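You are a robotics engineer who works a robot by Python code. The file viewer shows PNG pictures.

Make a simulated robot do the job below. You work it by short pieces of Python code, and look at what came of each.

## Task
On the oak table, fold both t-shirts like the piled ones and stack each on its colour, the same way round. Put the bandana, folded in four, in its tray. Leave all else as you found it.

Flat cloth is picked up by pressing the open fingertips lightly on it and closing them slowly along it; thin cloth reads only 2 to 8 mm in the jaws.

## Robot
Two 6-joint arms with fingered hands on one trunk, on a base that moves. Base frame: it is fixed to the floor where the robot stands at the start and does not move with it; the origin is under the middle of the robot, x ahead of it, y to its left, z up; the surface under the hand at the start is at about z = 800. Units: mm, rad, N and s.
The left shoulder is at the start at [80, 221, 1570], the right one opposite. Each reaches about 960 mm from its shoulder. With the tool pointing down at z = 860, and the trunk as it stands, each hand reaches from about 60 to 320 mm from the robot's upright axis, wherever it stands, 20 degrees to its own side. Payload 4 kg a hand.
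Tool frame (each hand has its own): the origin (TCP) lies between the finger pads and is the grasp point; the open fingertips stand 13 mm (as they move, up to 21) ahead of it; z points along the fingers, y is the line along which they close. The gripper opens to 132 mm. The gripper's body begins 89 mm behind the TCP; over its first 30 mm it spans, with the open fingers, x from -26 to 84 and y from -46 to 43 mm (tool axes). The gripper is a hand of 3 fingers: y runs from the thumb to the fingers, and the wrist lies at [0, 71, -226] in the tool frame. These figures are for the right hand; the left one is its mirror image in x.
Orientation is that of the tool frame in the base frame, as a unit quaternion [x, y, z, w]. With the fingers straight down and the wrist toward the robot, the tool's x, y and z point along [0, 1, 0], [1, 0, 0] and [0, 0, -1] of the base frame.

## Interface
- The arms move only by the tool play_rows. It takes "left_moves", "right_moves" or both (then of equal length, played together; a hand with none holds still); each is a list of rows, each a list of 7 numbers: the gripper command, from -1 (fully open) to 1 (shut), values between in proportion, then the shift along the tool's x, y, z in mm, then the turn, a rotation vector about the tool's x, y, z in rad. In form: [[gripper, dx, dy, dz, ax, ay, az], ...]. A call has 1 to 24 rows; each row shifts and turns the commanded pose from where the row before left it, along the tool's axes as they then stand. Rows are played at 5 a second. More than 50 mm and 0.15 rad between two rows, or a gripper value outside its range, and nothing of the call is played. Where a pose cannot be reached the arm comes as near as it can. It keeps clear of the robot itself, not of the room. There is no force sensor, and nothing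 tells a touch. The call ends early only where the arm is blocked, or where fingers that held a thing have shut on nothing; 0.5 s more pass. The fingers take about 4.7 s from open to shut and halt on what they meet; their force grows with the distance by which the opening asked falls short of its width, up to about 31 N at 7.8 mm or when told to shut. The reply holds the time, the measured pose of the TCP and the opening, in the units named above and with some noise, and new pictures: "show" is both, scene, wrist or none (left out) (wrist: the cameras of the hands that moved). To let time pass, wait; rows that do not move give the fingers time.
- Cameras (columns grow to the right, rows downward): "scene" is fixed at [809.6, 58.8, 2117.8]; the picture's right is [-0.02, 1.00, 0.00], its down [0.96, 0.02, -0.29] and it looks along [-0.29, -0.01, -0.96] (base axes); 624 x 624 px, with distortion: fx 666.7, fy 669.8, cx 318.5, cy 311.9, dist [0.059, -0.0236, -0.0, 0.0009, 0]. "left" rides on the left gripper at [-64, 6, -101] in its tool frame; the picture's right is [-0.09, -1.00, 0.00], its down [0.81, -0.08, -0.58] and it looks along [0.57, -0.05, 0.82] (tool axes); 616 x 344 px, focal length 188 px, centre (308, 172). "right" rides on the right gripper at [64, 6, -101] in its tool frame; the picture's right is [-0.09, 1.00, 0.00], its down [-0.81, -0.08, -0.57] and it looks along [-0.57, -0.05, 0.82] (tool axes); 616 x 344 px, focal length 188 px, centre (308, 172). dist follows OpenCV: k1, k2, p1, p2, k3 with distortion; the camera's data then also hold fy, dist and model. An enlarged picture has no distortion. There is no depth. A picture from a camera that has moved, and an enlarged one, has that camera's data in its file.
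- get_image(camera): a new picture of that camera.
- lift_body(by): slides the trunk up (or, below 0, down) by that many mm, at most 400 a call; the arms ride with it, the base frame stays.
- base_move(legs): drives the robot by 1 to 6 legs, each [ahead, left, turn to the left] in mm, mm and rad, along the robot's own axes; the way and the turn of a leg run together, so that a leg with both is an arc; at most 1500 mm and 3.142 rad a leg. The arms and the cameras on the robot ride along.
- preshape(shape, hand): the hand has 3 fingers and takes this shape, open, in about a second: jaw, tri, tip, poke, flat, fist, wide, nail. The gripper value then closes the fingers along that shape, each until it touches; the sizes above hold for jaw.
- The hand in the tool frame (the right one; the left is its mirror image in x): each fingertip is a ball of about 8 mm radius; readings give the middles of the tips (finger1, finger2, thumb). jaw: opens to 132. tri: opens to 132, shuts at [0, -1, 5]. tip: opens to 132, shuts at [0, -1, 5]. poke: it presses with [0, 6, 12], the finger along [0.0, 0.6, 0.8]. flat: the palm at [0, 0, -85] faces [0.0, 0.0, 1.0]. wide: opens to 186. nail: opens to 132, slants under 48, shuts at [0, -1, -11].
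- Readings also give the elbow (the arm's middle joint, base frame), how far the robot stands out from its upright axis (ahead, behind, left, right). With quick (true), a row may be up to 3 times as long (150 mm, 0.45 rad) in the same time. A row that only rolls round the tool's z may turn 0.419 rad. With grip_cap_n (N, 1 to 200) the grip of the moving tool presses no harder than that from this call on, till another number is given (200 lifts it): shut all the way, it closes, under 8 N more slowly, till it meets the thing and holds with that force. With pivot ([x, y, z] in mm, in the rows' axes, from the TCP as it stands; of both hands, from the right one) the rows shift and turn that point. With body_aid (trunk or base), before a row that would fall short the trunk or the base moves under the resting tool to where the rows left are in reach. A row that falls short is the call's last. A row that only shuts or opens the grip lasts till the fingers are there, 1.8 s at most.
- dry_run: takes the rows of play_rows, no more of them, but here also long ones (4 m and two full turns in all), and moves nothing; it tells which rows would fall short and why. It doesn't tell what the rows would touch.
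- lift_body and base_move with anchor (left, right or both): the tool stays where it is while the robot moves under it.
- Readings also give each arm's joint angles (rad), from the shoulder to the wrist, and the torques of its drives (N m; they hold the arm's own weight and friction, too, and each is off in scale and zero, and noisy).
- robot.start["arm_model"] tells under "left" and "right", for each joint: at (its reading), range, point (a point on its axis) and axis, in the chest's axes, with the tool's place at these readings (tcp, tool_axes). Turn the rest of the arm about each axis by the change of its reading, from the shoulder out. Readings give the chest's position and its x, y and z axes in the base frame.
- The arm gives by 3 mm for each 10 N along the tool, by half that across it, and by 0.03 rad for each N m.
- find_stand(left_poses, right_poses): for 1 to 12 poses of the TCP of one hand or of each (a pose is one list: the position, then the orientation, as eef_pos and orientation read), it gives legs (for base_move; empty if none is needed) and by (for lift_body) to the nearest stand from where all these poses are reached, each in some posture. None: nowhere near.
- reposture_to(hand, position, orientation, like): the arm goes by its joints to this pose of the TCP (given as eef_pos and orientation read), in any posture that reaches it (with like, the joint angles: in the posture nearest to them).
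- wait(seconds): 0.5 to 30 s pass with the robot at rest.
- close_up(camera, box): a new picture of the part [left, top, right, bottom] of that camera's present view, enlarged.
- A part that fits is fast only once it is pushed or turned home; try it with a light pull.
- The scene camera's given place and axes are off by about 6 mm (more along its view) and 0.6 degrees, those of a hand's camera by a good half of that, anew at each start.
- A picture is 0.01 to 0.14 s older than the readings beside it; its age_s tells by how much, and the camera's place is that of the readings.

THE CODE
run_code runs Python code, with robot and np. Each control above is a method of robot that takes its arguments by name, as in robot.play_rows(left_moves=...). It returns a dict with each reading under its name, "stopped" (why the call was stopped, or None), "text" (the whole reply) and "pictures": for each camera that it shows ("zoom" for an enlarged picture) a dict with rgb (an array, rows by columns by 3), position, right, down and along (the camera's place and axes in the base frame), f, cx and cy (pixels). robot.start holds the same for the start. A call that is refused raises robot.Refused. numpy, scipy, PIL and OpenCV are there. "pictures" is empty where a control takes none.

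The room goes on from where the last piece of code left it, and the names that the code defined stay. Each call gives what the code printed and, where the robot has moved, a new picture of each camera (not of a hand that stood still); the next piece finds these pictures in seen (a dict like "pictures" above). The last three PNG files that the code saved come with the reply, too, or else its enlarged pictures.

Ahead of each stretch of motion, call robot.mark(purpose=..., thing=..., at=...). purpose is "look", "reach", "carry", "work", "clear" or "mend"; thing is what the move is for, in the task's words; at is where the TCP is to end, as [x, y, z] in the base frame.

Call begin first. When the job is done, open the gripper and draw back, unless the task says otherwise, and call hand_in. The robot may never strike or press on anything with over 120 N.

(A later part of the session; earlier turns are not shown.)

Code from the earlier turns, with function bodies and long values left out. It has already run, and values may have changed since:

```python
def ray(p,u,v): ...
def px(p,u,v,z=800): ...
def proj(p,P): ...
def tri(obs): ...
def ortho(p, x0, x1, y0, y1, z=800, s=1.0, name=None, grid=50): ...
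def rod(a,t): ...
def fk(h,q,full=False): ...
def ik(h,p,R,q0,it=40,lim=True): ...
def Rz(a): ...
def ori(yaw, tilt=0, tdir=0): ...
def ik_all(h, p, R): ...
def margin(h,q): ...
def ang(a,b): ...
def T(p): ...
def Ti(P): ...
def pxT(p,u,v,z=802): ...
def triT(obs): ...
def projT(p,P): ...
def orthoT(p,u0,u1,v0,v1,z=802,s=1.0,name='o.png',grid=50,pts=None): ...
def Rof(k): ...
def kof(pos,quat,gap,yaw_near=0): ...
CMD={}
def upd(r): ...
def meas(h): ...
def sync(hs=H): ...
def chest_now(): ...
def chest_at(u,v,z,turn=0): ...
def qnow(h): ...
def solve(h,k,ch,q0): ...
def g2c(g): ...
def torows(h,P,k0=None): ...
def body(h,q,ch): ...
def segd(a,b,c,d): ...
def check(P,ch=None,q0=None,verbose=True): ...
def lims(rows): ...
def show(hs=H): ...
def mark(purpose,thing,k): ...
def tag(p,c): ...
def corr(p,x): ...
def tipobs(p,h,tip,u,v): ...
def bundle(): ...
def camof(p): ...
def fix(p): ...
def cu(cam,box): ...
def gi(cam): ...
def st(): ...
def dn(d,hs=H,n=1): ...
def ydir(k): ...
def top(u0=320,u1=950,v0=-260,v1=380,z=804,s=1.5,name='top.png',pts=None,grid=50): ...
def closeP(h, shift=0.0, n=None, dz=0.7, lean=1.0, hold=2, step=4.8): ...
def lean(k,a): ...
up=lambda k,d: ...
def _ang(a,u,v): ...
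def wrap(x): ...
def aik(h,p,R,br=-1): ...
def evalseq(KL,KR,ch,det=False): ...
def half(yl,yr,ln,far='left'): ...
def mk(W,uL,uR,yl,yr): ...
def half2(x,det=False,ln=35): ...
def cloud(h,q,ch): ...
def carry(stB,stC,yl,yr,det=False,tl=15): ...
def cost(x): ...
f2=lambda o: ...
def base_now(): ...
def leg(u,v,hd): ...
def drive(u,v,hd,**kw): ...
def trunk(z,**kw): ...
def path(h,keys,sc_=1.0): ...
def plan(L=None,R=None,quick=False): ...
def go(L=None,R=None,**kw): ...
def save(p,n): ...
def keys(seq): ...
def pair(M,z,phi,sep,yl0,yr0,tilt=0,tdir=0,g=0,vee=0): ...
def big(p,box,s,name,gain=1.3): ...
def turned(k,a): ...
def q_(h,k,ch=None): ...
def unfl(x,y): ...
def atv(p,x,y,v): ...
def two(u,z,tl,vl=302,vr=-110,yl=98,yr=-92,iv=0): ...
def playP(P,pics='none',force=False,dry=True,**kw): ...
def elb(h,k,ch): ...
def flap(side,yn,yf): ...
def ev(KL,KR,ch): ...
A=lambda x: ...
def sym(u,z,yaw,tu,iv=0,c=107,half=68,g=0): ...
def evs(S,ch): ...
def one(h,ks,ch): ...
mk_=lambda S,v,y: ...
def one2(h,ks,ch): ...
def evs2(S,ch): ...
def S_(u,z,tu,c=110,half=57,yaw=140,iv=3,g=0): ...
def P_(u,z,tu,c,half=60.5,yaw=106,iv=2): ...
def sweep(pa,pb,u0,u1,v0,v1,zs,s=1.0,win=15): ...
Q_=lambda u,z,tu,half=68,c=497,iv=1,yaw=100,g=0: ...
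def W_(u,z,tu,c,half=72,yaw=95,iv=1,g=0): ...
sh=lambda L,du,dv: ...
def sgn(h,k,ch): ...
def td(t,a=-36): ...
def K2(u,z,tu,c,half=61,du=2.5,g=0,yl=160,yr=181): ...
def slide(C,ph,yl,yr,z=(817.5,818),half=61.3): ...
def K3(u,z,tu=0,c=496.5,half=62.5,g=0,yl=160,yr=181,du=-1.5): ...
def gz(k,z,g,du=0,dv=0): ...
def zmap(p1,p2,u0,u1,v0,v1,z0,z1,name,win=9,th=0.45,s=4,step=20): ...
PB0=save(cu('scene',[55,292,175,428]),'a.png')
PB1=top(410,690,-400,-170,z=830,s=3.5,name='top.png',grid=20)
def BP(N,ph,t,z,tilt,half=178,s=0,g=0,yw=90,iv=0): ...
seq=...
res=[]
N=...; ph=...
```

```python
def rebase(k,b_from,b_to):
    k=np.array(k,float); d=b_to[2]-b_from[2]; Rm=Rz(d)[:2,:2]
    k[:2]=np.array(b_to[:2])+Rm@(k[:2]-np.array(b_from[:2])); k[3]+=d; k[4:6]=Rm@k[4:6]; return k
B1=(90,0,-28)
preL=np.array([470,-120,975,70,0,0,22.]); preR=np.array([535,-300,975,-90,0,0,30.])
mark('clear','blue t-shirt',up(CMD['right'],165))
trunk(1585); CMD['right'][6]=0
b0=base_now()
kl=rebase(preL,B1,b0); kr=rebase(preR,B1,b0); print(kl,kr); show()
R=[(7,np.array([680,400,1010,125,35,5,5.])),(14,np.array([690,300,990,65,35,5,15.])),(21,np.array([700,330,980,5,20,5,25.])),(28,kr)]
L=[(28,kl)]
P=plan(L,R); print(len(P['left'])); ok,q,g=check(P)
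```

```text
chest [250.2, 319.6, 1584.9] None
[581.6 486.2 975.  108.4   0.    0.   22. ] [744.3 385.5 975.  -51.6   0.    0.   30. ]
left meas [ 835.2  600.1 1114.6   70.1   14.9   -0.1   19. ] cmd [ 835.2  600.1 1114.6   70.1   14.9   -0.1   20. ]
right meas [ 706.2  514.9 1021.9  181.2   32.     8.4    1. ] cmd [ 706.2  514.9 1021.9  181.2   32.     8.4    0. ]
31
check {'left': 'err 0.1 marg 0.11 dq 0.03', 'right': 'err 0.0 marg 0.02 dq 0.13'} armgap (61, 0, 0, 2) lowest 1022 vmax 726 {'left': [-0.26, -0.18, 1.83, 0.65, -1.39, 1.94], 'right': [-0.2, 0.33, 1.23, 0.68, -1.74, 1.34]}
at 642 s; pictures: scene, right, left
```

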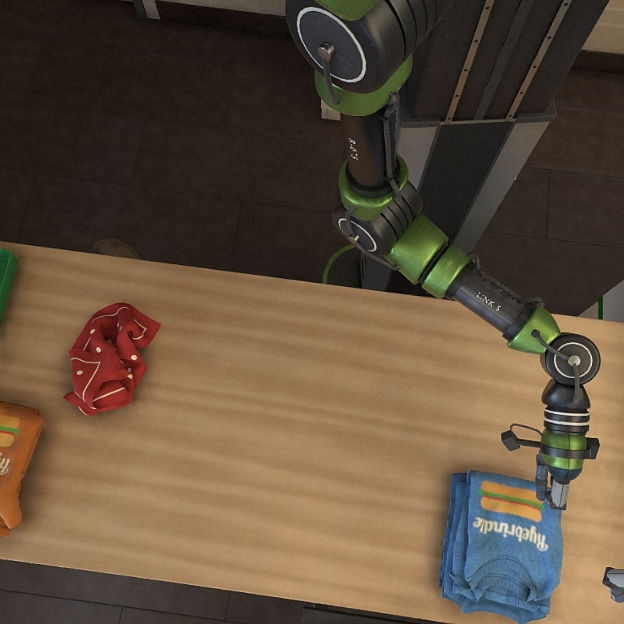

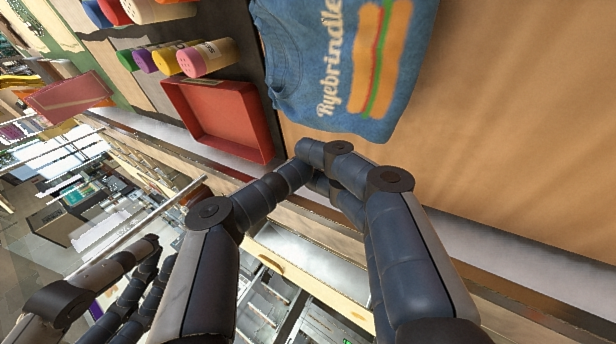

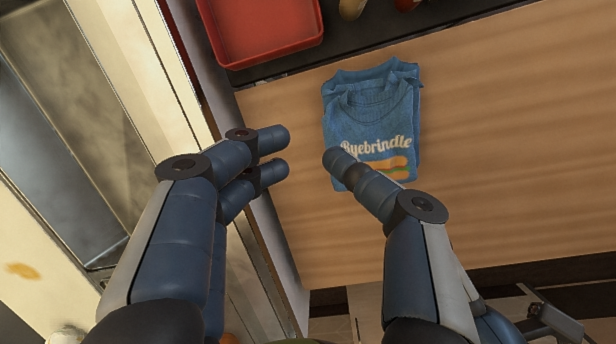

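```python
R=[(7,np.array([680,400,1000,125,38,5,5.])),(14,np.array([690,300,975,65,42,8,15.])),(21,np.array([710,330,972,5,28,8,25.])),(28,kr)]
P=plan(L,R); ok,q,g=check(P)
if ok and g>10:
    mark('reach','bandana',preR); playP(P); drive(*B1)
    pl=save(gi('left'),'l.png'); pr=save(gi('right'),'r.png')
```

```text
check {'left': 'err 0.1 marg 0.11 dq 0.03', 'right': 'err 0.0 marg 0.16 dq 0.14'} armgap (62, 0, 0, 2) lowest 993 vmax 726 {'left': [-0.26, -0.18, 1.83, 0.65, -1.39, 1.94], 'right': [-0.2, 0.33, 1.23, 0.68, -1.74, 1.34]}
check {'left': 'err 0.1 marg 0.11 dq 0.03', 'right': 'err 0.0 marg 0.16 dq 0.14'} armgap (62, 0, 0, 2) lowest 993 vmax 726 {'left': [-0.26, -0.18, 1.83, 0.65, -1.39, 1.94], 'right': [-0.2, 0.33, 1.23, 0.68, -1.74, 1.34]}
left meas [582.4 486.1 974.9 108.3   0.    0.5  20.7] cmd [581.6 486.2 975.  108.4  -0.    0.   22. ]
right meas [743.5 384.9 976.  -52.    0.1  -0.2  27.5] cmd [744.3 385.5 975.  -51.6   0.    0.   30. ]
base [ 89.6  -2.1 -28.3] None
left meas [ 466.7 -130.8  975.2   69.3    0.3    0.3   20.7] cmd [ 466.7 -130.8  975.2   69.3    0.3    0.3   22. ]
right meas [ 528.2 -311.3  975.9  -91.     0.    -0.1   27.5] cmd [ 528.2 -311.3  975.9  -91.     0.    -0.1   30. ]
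at 652 s; pictures: scene, right, left, l.png, r.png
```

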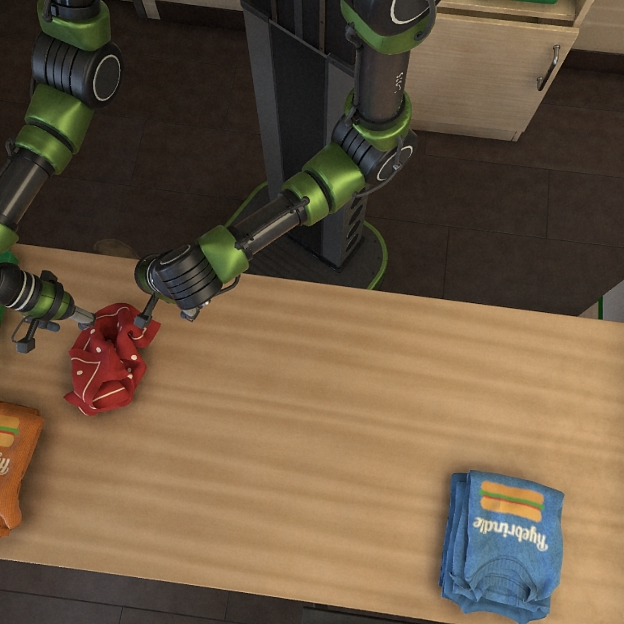

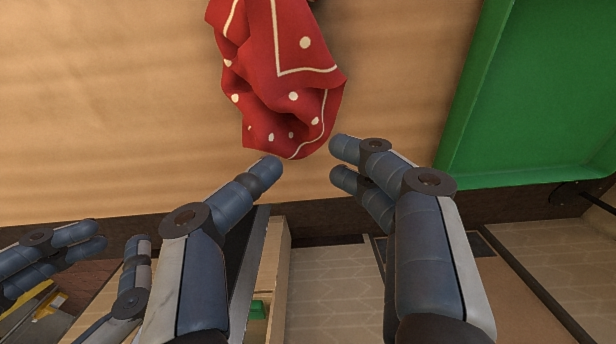

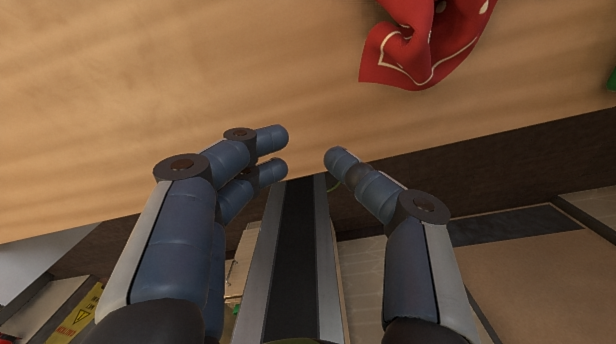

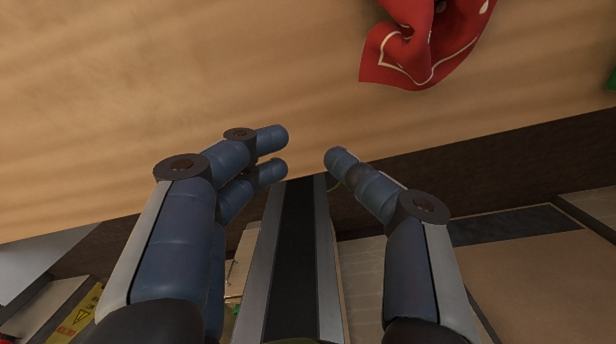

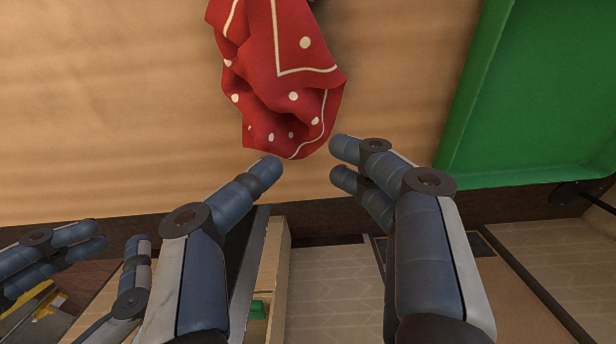

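```python
PR=save(cu('right',[190,0,390,170]),'r.png'); PL=save(cu('left',[340,0,520,110]),'l.png')
zmap(PR,PB1,420,680,-380,-180,802,910,'z1.png',step=10,s=4,win=11,th=0.35)
```

```text
at 652 s; pictures: r.png, l.png, z1.png
```

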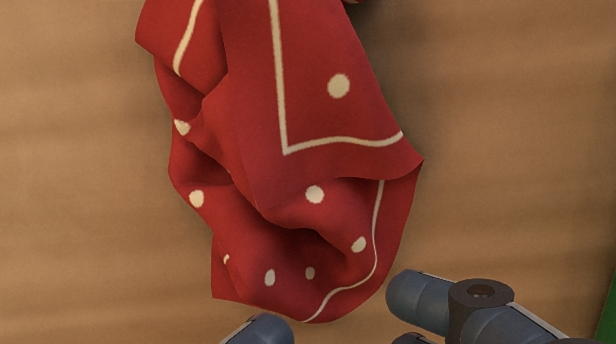

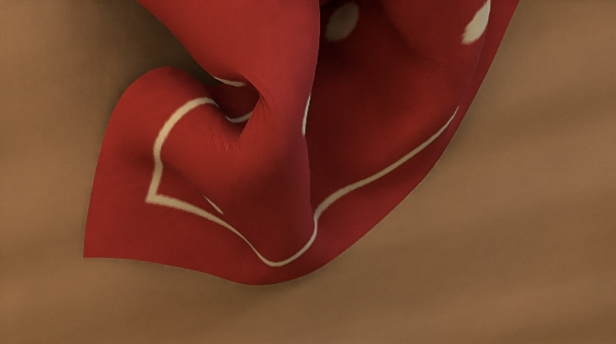

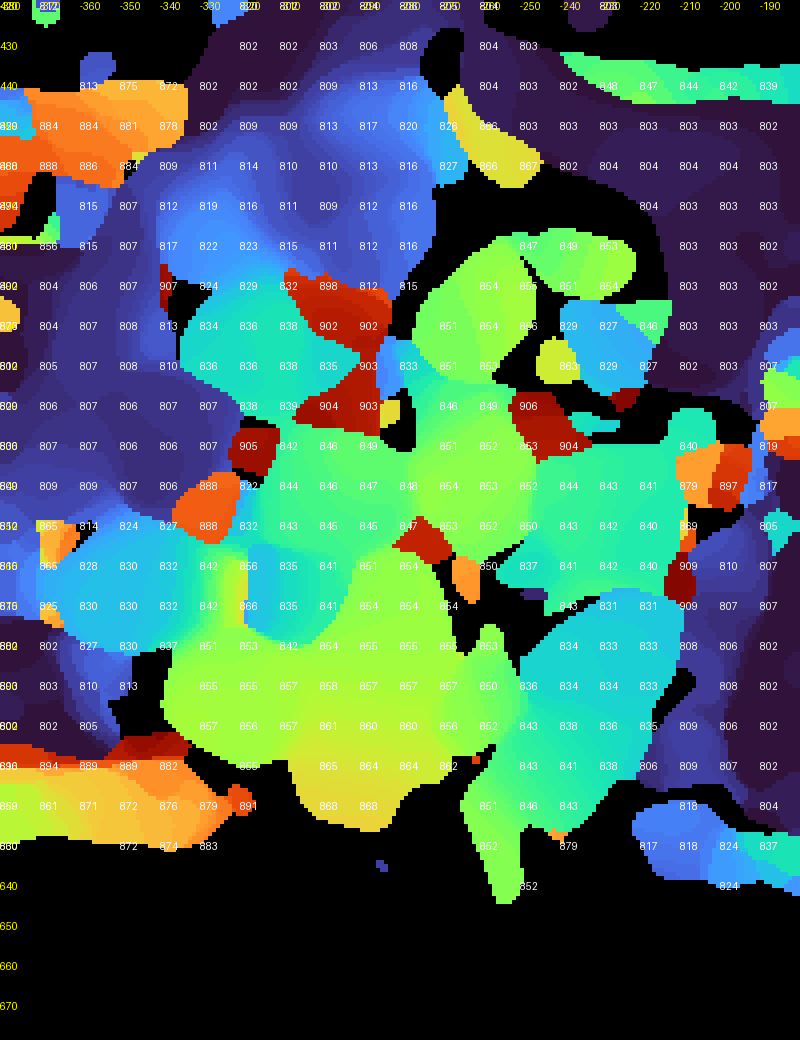

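```python
pts={'B line corner':[(PB0,242,320),(PR,285,152)],'B tip':[(PB0,286,261),(PR,256,209)],'B dot':[(PB0,149,369),(PR,338,86)],'dot2':[(PB0,235,264),(PR,315,194)],
'fold pt':[(PB0,95,274),(PR,423,160)],'A tip':[(PB0,521,146),(PL,85,257),(PR,212,298)],'A line':[(PB0,452,167),(PL,149,201)],'line end':[(PB0,112,308),(PR,401,133)]}
for n,o in pts.items():
    X,e=triT(o); print(n,np.round(X,1),np.round(e,1))
b=save(cu('right',[245,40,335,125]),'b.png')
zmap(PL,PB1,430,540,-300,-180,800,860,'z1.png',step=10,s=6,win=9,th=0.35)
orthoT(PB1,430,620,-370,-180,850,4.5,'top.png',10)
```

```text
B line corner [ 567.6 -286.1  852.7] [1.1 1. ]
B tip [ 544.4 -268.1  869.8] [0.1 0.1]
B dot [ 593.5 -317.5  856.2] [2.3 2.4]
dot2 [ 543.1 -297.7  844.1] [0.9 0.7]
fold pt [ 550.7 -364.   820.4] [2.1 1.6]
A tip [ 464.8 -200.2  803.9] [2.4 2.6 0.3]
A line [ 474.3 -233.9  782.5] [2.  2.2]
line end [ 566.6 -349.9  828.8] [0.1 0.1]
at 652 s; pictures: b.png, z1.png, top.png
```

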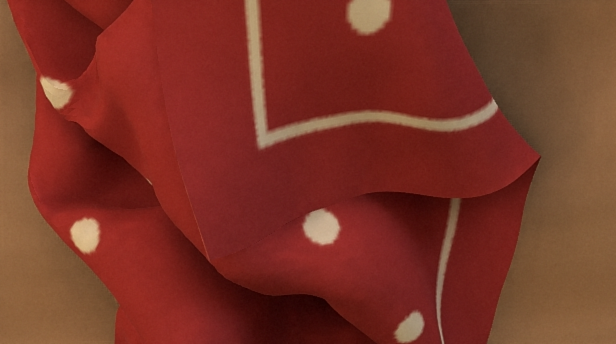

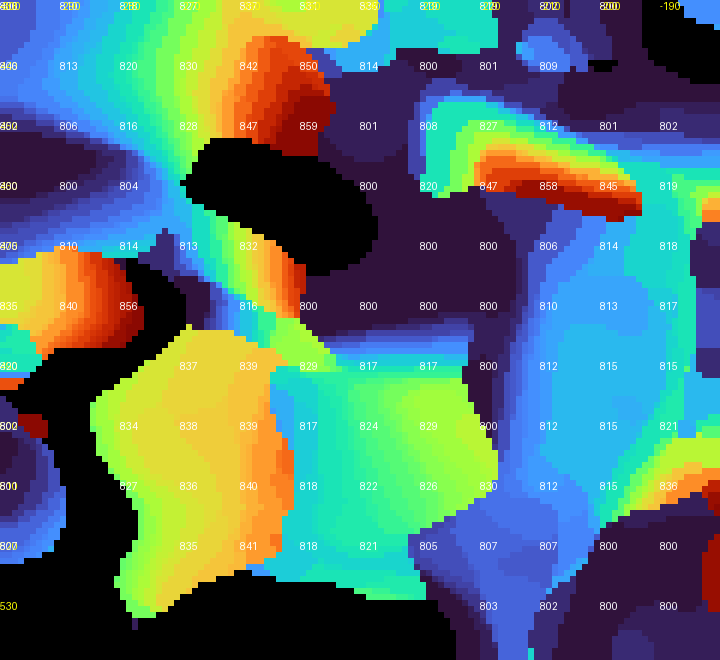

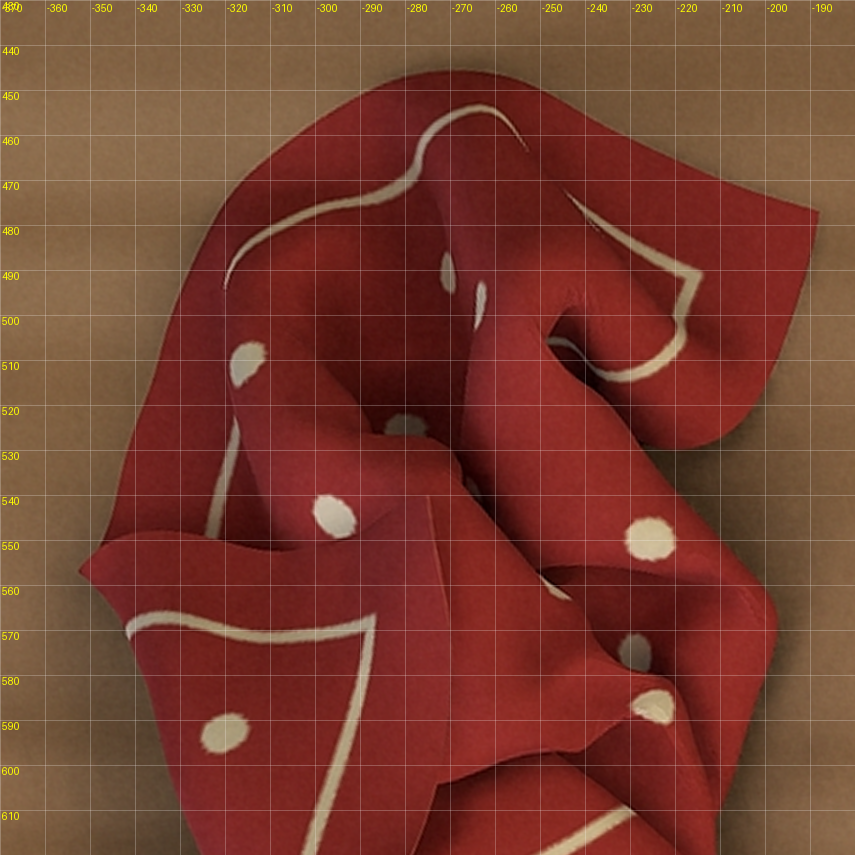

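```python
kB=np.array([565,-277,862.5,-90,0,0,26.])
R=[(5,up(kB,35)),(9,kB)]; L=[(9,np.array([455,-120,900,70,0,0,22.]))]
P=plan(L,R); ok,q,g=check(P)
if ok and g>10:
    mark('reach','bandana',kB); playP(P); st()
    PR=save(cu('right',[208,90,408,250]),'r.png'); top(420,680,-400,-170,z=855,s=3.5,name='top.png',grid=20)
```

```text
check {'left': 'err 0.0 marg 0.64 dq 0.04', 'right': 'err 8.4 marg 0.24 dq 0.15'} armgap (73, 3, 4, 3) lowest 943 vmax 230 {'left': [-0.26, -0.19, 1.62, 0.69, -1.21, 1.8], 'right': [-0.28, 0.68, 0.27, 0.73, -1.23, 1.01]}
at 652 s; pictures: none, as the robot has not moved
```

```python
kB=np.array([564,-277,862.5,-90,12,0,26.])
R=[(5,up(kB,35)+[-4,0,0,0,0,0,0]),(9,kB)]
P=plan(L,R); ok,q,g=check(P)
if ok and g>10:
    mark('reach','bandana',kB); playP(P); st()
    PR=save(cu('right',[208,90,408,250]),'r.png'); top(420,680,-400,-170,z=855,s=3.5,name='top.png',grid=20)
```

```text
check {'left': 'err 0.0 marg 0.64 dq 0.04', 'right': 'err 0.0 marg 0.36 dq 0.10'} armgap (69, 4, 4, 3) lowest 939 vmax 230 {'left': [-0.26, -0.19, 1.62, 0.69, -1.21, 1.8], 'right': [-0.26, 0.4, 0.76, 0.77, -1.26, 0.98]}
check {'left': 'err 0.0 marg 0.64 dq 0.04', 'right': 'err 0.0 marg 0.36 dq 0.10'} armgap (69, 4, 4, 3) lowest 939 vmax 230 {'left': [-0.26, -0.19, 1.62, 0.69, -1.21, 1.8], 'right': [-0.26, 0.4, 0.76, 0.77, -1.26, 0.98]}
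left meas [ 455.5 -119.   899.2   69.9    0.1   -0.1   20.7] cmd [ 455. -120.  900.   70.    0.    0.   22.]
right meas [ 564.8 -276.2  862.6  -89.9   11.7    0.    24.8] cmd [ 564.  -277.   862.5  -90.    12.     0.    26. ]
  left dz -0.8 z 899.2 gap 20.7 [[-12.0, 19.4, 6.3], [12.4, 18.8, 4.6], [0.1, -20.3, 4.6]] [0.27, 3.64, -0.39, 6.75, 0.54, 0.14, 0.02]
  right dz 0.1 z 862.6 gap 24.8 [[11.9, 20.9, 6.0], [-11.8, 20.6, 5.7], [-0.5, -22.8, 4.4]] [-2.61, 15.35, -1.84, 6.92, 0.61, -0.6, -0.06]
at 654 s; pictures: scene, right, left, r.png, top.png
```

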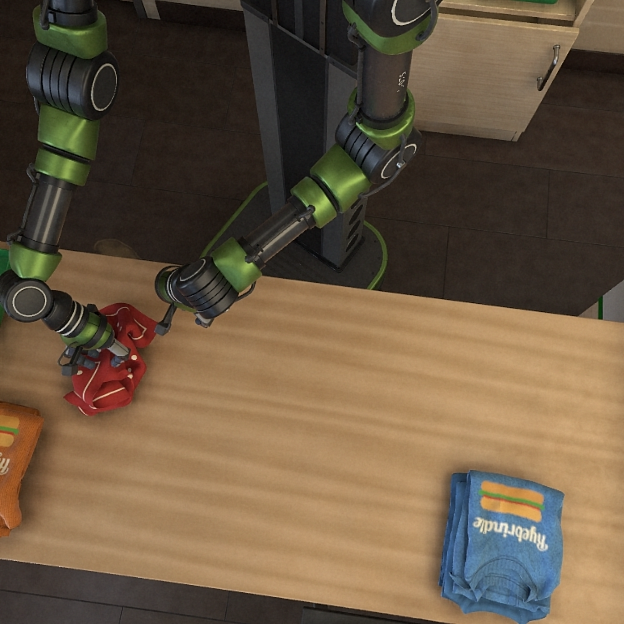

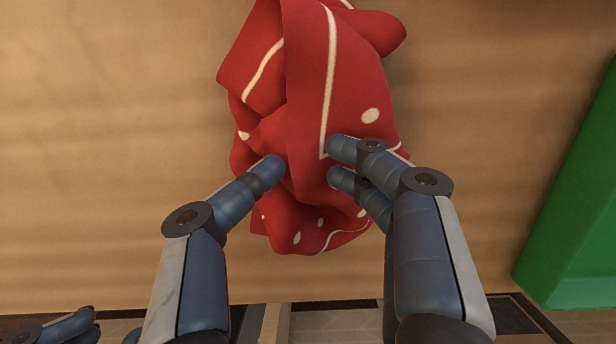

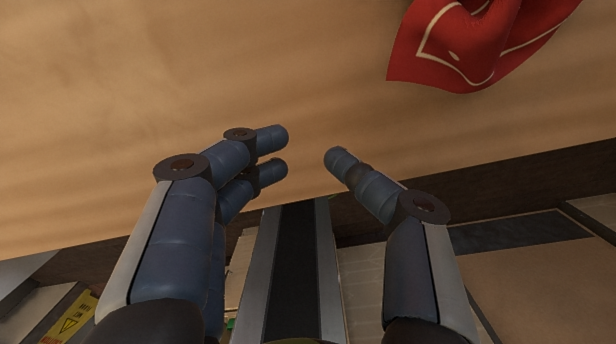

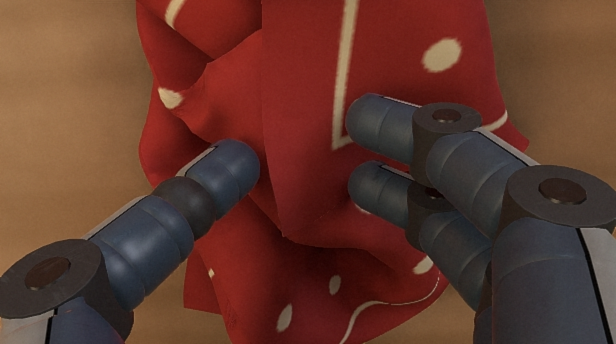

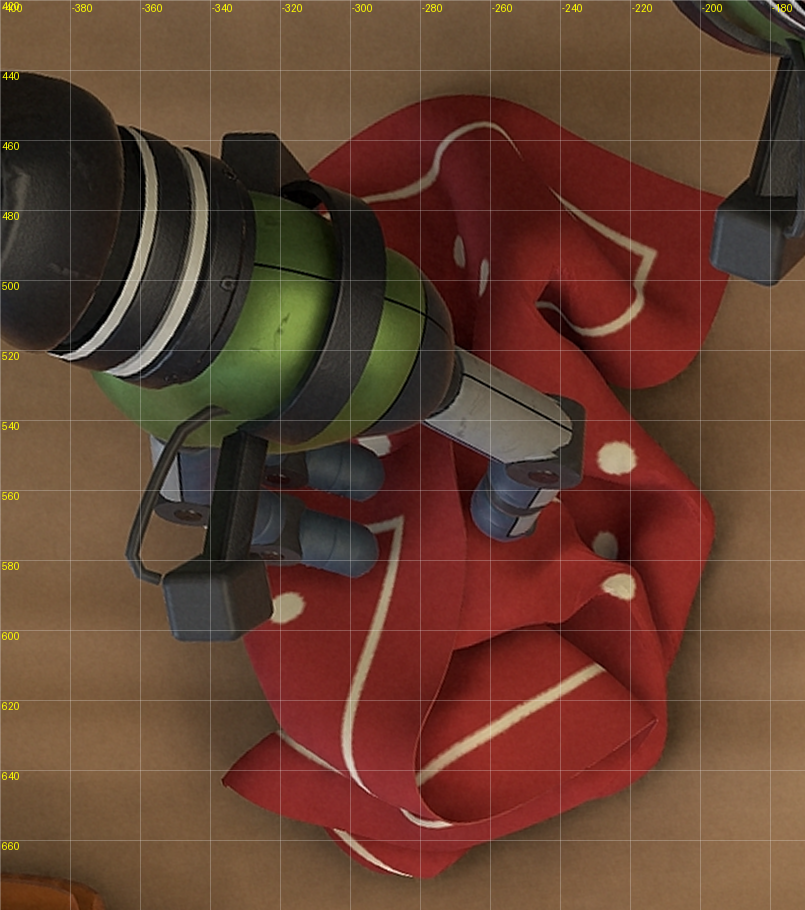

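```python
print(triT([(PR,283,236),(PB0,286,261)]),triT([(PR,283,236),(b,213,262)]),triT([(PR,335,149),(PB0,242,320)]),triT([(PR,335,149),(b,262,146)]))
# edge height: intersect the edge in the hand picture with the edge in the scene picture
for (x,y) in ((272,190),(267,150),(263,100),(262,50)):
    o=[]
    for z in (845,850,855,860,865,870):
        X=pxT(PR,x,y,z); o.append(np.round(projT(PB0,X)[0]).tolist())
    print((x,y),o)
save(PB0,'a.png'); c=save(cu('right',[258,130,338,220]),'b.png')
```

```text
(array([ 544.4, -268.3,  868.3]), [1.3, 0.9]) (array([ 540.3, -267.5,  860.8]), [1.5, 1.7]) (array([ 567.9, -285.5,  856.1]), [3.0, 2.2]) (array([ 566.4, -286. ,  854.1]), [0.3, 0.4])
(272, 190) [[312.0, 289.0], [306.0, 291.0], [299.0, 294.0], [292.0, 296.0], [286.0, 298.0], [279.0, 301.0]]
(267, 150) [[303.0, 324.0], [297.0, 325.0], [291.0, 326.0], [285.0, 327.0], [278.0, 328.0], [272.0, 329.0]]
(263, 100) [[292.0, 363.0], [286.0, 363.0], [280.0, 363.0], [274.0, 362.0], [268.0, 362.0], [262.0, 362.0]]
(262, 50) [[279.0, 398.0], [274.0, 397.0], [268.0, 395.0], [263.0, 394.0], [258.0, 392.0], [252.0, 391.0]]
at 654 s; pictures: a.png, b.png
```

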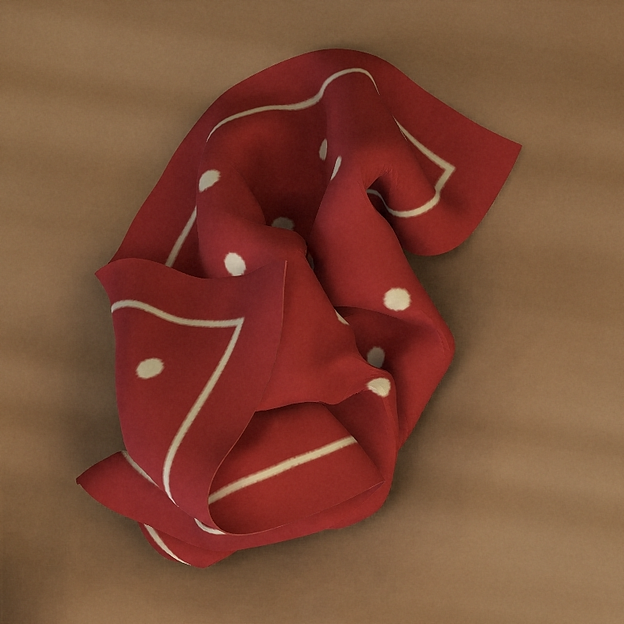

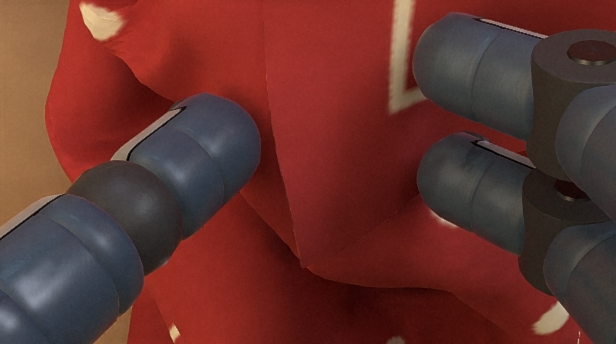

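```python
k=up(kB,-4.5)
mark('reach','bandana',k)
go(R=[(2,k)])
playP({'right':closeP('right',shift=-9,dz=1.5,lean=0)}); st()
k2=CMD['right']+[0,-20,35,0,0,0,0]
go(R=[(4,k2)]); st()
PR=save(cu('right',[208,90,408,250]),'r.png'); top(420,680,-400,-170,z=855,s=3.5,name='top.png',grid=20)
```

```text
check {'right': 'err 0.0 marg 0.70 dq 0.04'} armgap (79, 0, 4, 3) lowest 934 vmax 235 {'right': [-0.26, 0.41, 0.73, 0.77, -1.25, 0.96]}
right meas [ 565.1 -275.8  858.   -89.9   11.7    0.    24.8] cmd [ 564. -277.  858.  -90.   12.    0.   26.]
check {'right': 'err 0.1 marg 0.70 dq 0.02'} armgap (70, 5, 4, 3) lowest 935 vmax 235 {'right': [-0.27, 0.39, 0.76, 0.77, -1.25, 0.98]}
right meas [ 565.  -266.8  858.8  -89.9   11.7    0.    10.2] cmd [ 564.  -268.   859.5  -90.    12.     0.     0. ]
  left dz -0.5 z 899.5 gap 20.7 [[-12.0, 19.4, 6.3], [12.4, 18.8, 4.6], [0.1, -20.3, 4.6]] [-0.25, 4.31, -0.44, 6.66, 0.43, 0.09, 0.03]
  right dz -0.7 z 858.8 gap 10.2 [[11.7, 6.4, 2.6], [-12.4, 6.4, 2.3], [0.8, -4.0, -1.0]] [-3.02, 15.7, -1.81, 7.72, 0.64, -0.67, 0.06]
check {'right': 'err 0.0 marg 0.63 dq 0.05'} armgap (74, 0, 4, 3) lowest 945 vmax 235 {'right': [-0.23, 0.34, 0.95, 0.74, -1.37, 1.05]}
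right meas [ 564.  -286.6  894.1  -89.9   11.7    0.     9.9] cmd [ 564.  -288.   894.5  -90.    12.     0.     0. ]
  left dz -0.5 z 899.5 gap 20.7 [[-12.0, 19.4, 6.3], [12.4, 18.8, 4.6], [0.1, -20.3, 4.6]] [-0.16, 4.02, -0.4, 6.71, 0.39, 0.11, 0.07]
  right dz -0.4 z 894.1 gap 9.9 [[12.4, 5.4, 1.6], [-11.5, 7.0, 2.6], [-0.4, -4.9, -0.6]] [-2.77, 15.0, -2.27, 8.49, 0.54, -0.66, 0.09]
at 659 s; pictures: scene, right, r.png, top.png
```

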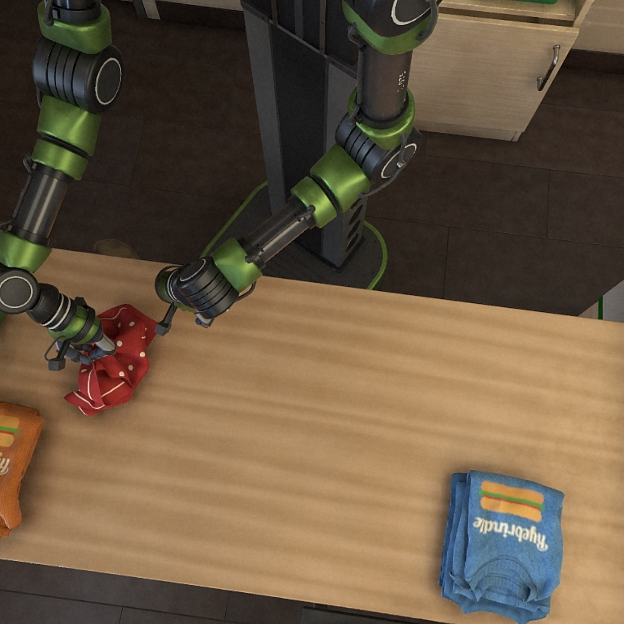

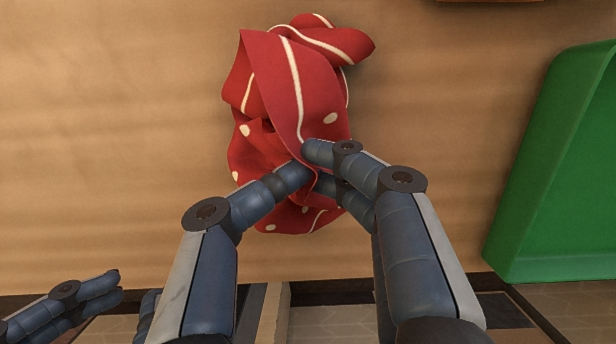

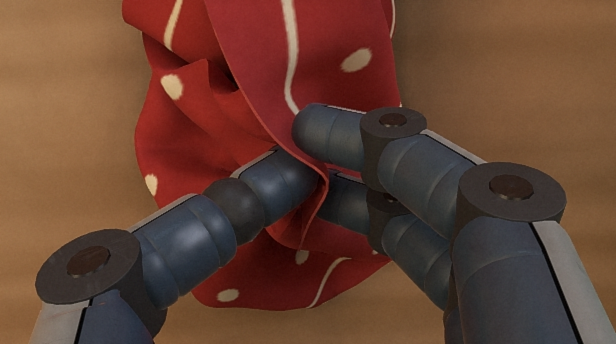

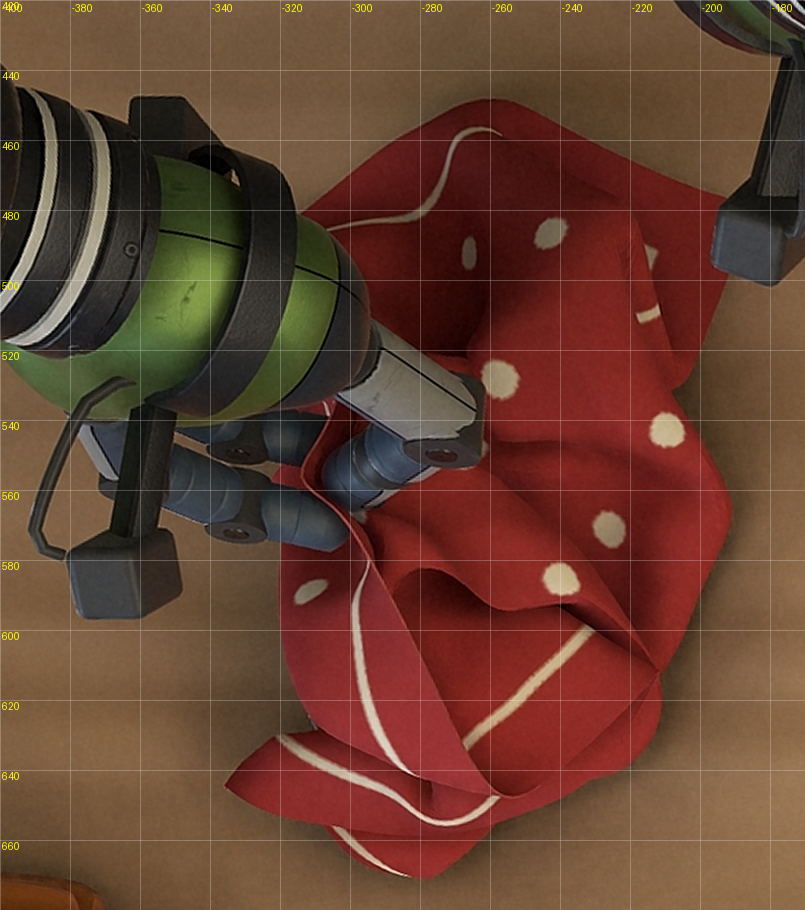

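```python
k3=np.array([545,-400,905,-95,12,-8,0.])
P=plan(R=[(7,k3)]); ok,q,g=check(P)
if ok:
    mark('work','bandana',k3); playP(P); st()
    PL=save(cu('left',[340,0,600,150]),'l.png'); PB2=top(400,680,-440,-160,z=810,s=3.2,name='top.png',grid=20)
```

```text
check {'right': 'err 0.0 marg 0.60 dq 0.03'} armgap (101, 0, 4, 3) lowest 972 vmax 235 {'right': [-0.06, 0.33, 1.02, 0.62, -1.41, 1.02]}
check {'right': 'err 0.0 marg 0.60 dq 0.03'} armgap (101, 0, 4, 3) lowest 972 vmax 235 {'right': [-0.06, 0.33, 1.02, 0.62, -1.41, 1.02]}
right meas [ 546.  -399.   905.1  -95.2   11.9   -8.2    9.9] cmd [ 545. -400.  905.  -95.   12.   -8.    0.]
  left dz -0.5 z 899.5 gap 20.7 [[-12.0, 19.4, 6.3], [12.4, 18.8, 4.6], [0.1, -20.3, 4.6]] [-0.06, 4.19, -0.41, 6.66, 0.42, 0.08, 0.05]
  right dz 0.1 z 905.1 gap 9.9 [[12.4, 5.4, 1.6], [-11.5, 7.0, 2.6], [-0.4, -4.9, -0.6]] [-2.55, 14.54, -2.25, 9.16, 0.4, -0.52, 0.04]
at 662 s; pictures: scene, right, l.png, top.png
```

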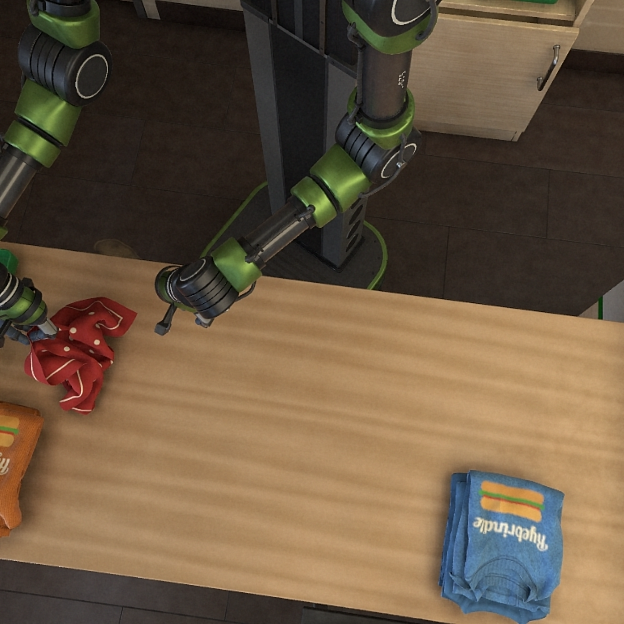

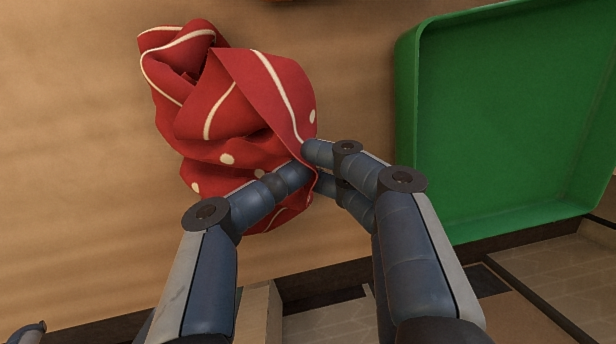

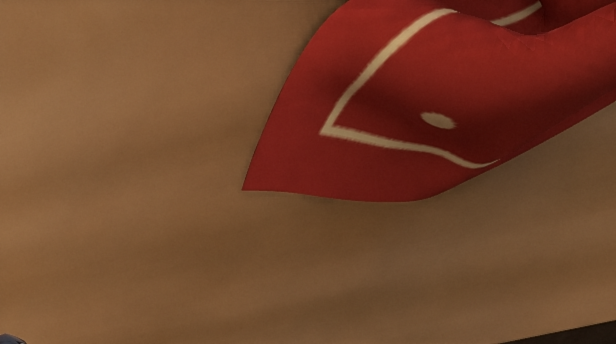

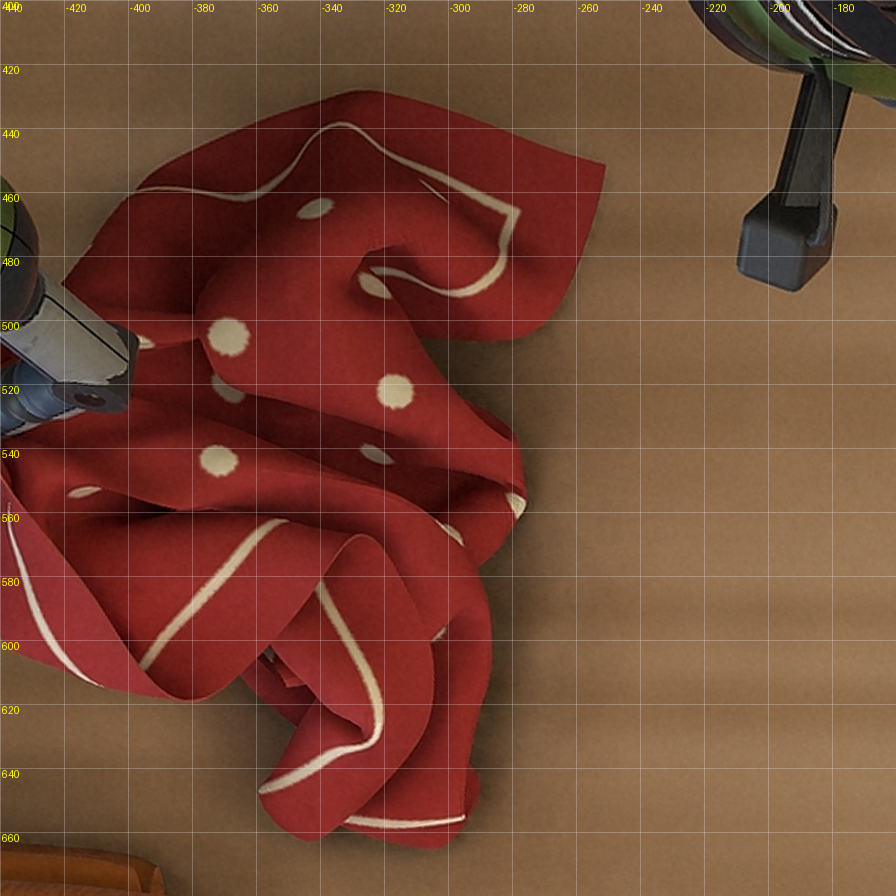

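```python
a=save(cu('right',[240,120,360,240]),'a.png'); b=save(cu('scene',[15,295,85,385]),'b.png'); c=save(gi('left'),'c.png')
```

```text
at 667 s; pictures: a.png, b.png, c.png
```

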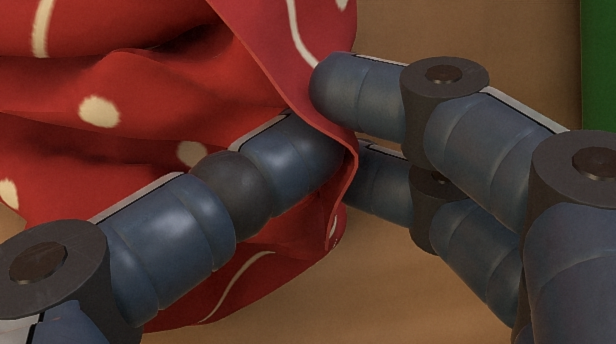

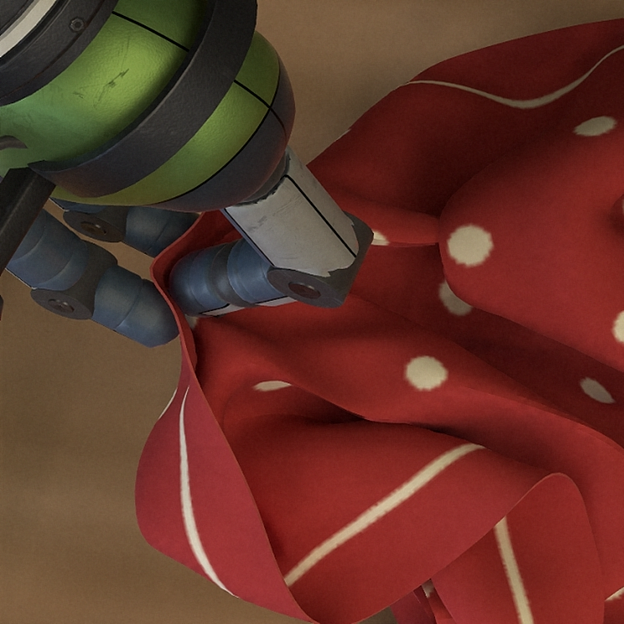

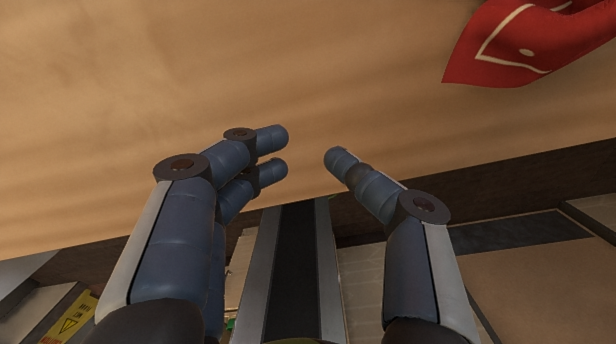

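```python
print(triT([(PL,242,190)]*1+[(PB2,*projT(PB2,[452,-251,810])[0])]))
kA=lean(np.array([460.5,-284.5,815,73,0,0,20.]),1.5)
L=[(5,np.array([460,-262,865,73,0,0,20.])),(8,up(kA,10)),(11,kA)]
P=plan(L); ok,q,g=check(P)
if ok and g>10:
    mark('reach','bandana',kA); playP(P); st()
    PL=save(cu('left',[208,90,408,250]),'l.png')
```

```text
(array([ 447.4, -255.2,  796.1]), [2.4, 1.6])
check {'left': 'err 0.0 marg 0.71 dq 0.13'} armgap (38, 7, 4, 6) lowest 894 vmax 212 {'left': [-0.55, 0.32, 0.74, 0.76, -0.72, 1.82]}
check {'left': 'err 0.0 marg 0.71 dq 0.13'} armgap (38, 7, 4, 6) lowest 894 vmax 212 {'left': [-0.55, 0.32, 0.74, 0.76, -0.72, 1.82]}
left meas [ 460.8 -285.   815.4   72.9    0.4    1.    19. ] cmd [ 460.5 -284.5  815.    73.     0.4    1.4   20. ]
  left dz 0.4 z 815.4 gap 19.0 [[-11.7, 17.7, 6.0], [12.2, 18.5, 4.6], [0.2, -18.0, 3.7]] [0.29, 11.33, -0.19, 4.27, 0.09, 0.19, 0.01]
  right dz 0.1 z 905.1 gap 9.9 [[12.4, 5.4, 1.6], [-11.5, 7.0, 2.6], [-0.4, -4.9, -0.6]] [-3.13, 15.24, -2.31, 8.22, 0.67, -0.37, -0.13]
at 671 s; pictures: scene, left, l.png
```

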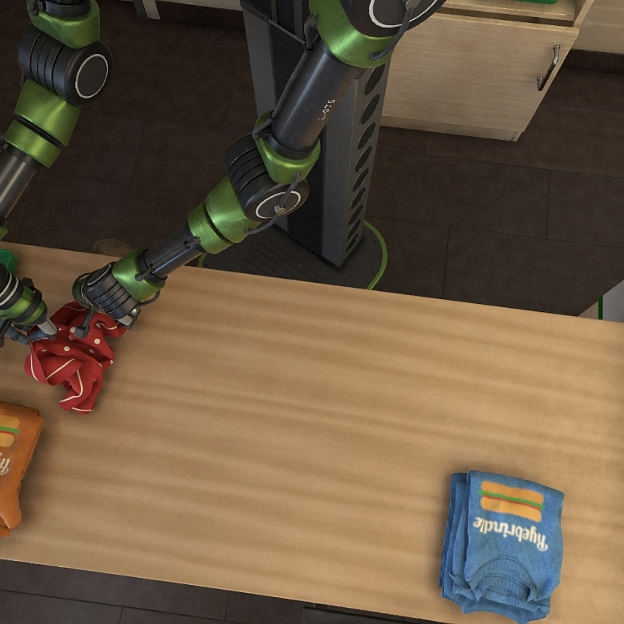

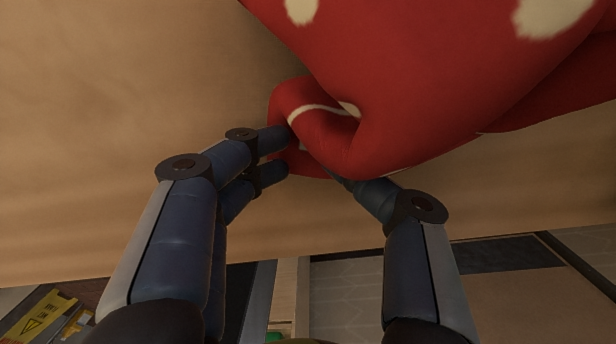

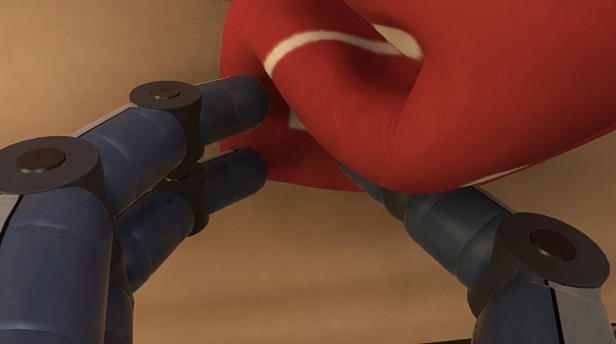

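```python
playP({'left':closeP('left',shift=-10,dz=-0.7,lean=0.5,n=6)}); st()
k=CMD['left']+[0,25,45,0,0,0,0]
go(L=[(5,k)]); st()
PL=save(cu('left',[208,90,408,250]),'l.png')
```

```text
check {'left': 'err 0.0 marg 0.65 dq 0.05'} armgap (32, 5, 4, 6) lowest 893 vmax 208 {'left': [-0.57, 0.36, 0.69, 0.76, -0.7, 1.83]}
left meas [ 458.1 -294.   813.4   72.9    0.6    1.9    7.1] cmd [ 457.6 -294.1  814.3   73.     0.6    1.9    0. ]
  left dz -0.9 z 813.4 gap 7.1 [[-12.0, 3.6, 1.9], [12.2, 2.9, 2.2], [0.5, -4.4, -1.8]] [-0.53, 12.3, -0.58, 5.85, 0.16, 0.1, 0.06]
  right dz 0.0 z 905.0 gap 9.9 [[12.4, 5.4, 1.6], [-11.5, 7.0, 2.6], [-0.4, -4.9, -0.6]] [-3.0, 15.12, -2.4, 8.08, 0.56, -0.52, 0.05]
check {'left': 'err 0.0 marg 0.76 dq 0.09'} armgap (34, 0, 4, 6) lowest 902 vmax 208 {'left': [-0.54, 0.18, 1.1, 0.62, -0.89, 2.01]}
left meas [ 457.7 -268.6  858.2   72.9    0.6    1.8    6.8] cmd [ 457.6 -269.1  859.3   73.     0.6    1.9    0. ]
  left dz -1.1 z 858.2 gap 6.8 [[-12.0, 3.6, 1.9], [11.5, 3.2, 2.3], [0.5, -4.4, -1.8]] [0.13, 11.16, -0.44, 6.61, 0.19, 0.14, 0.07]
  right dz 0.2 z 905.2 gap 9.9 [[12.4, 5.4, 1.6], [-11.5, 7.0, 2.6], [-0.4, -4.9, -0.6]] [-2.98, 15.87, -2.43, 8.55, 0.41, -0.44, -0.04]
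at 679 s; pictures: scene, left, l.png
```

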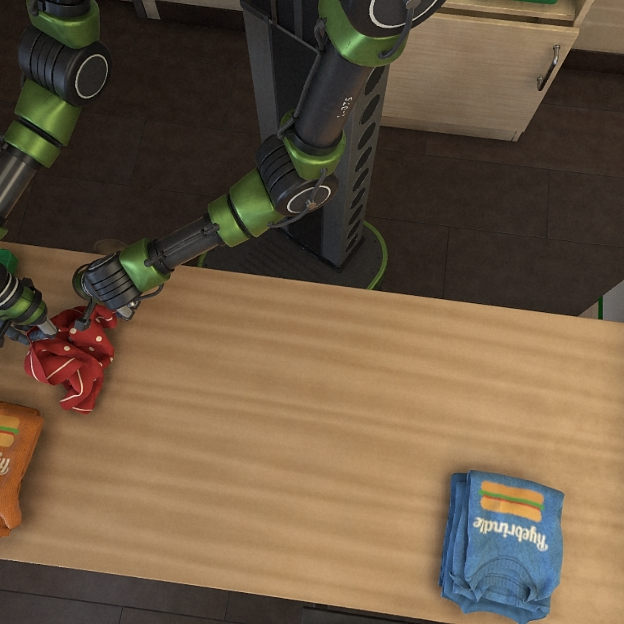

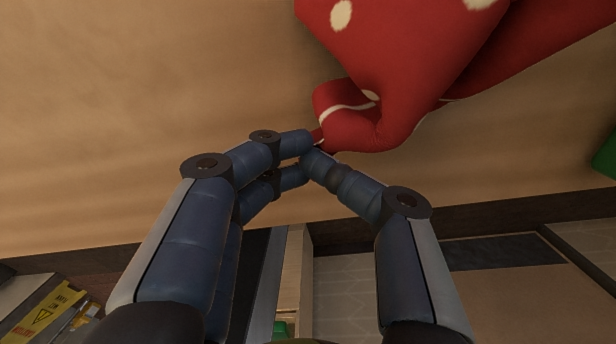

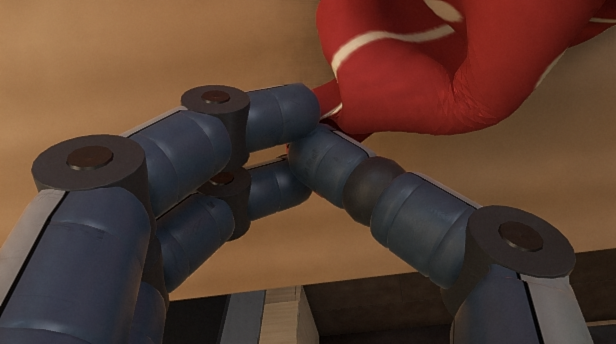

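```python
a=save(cu('left',[275,110,365,190]),'a.png'); b=save(cu('scene',[60,275,150,365]),'b.png'); c=save(cu('right',[100,150,330,344]),'c.png')
```

```text
at 683 s; pictures: a.png, b.png, c.png
```

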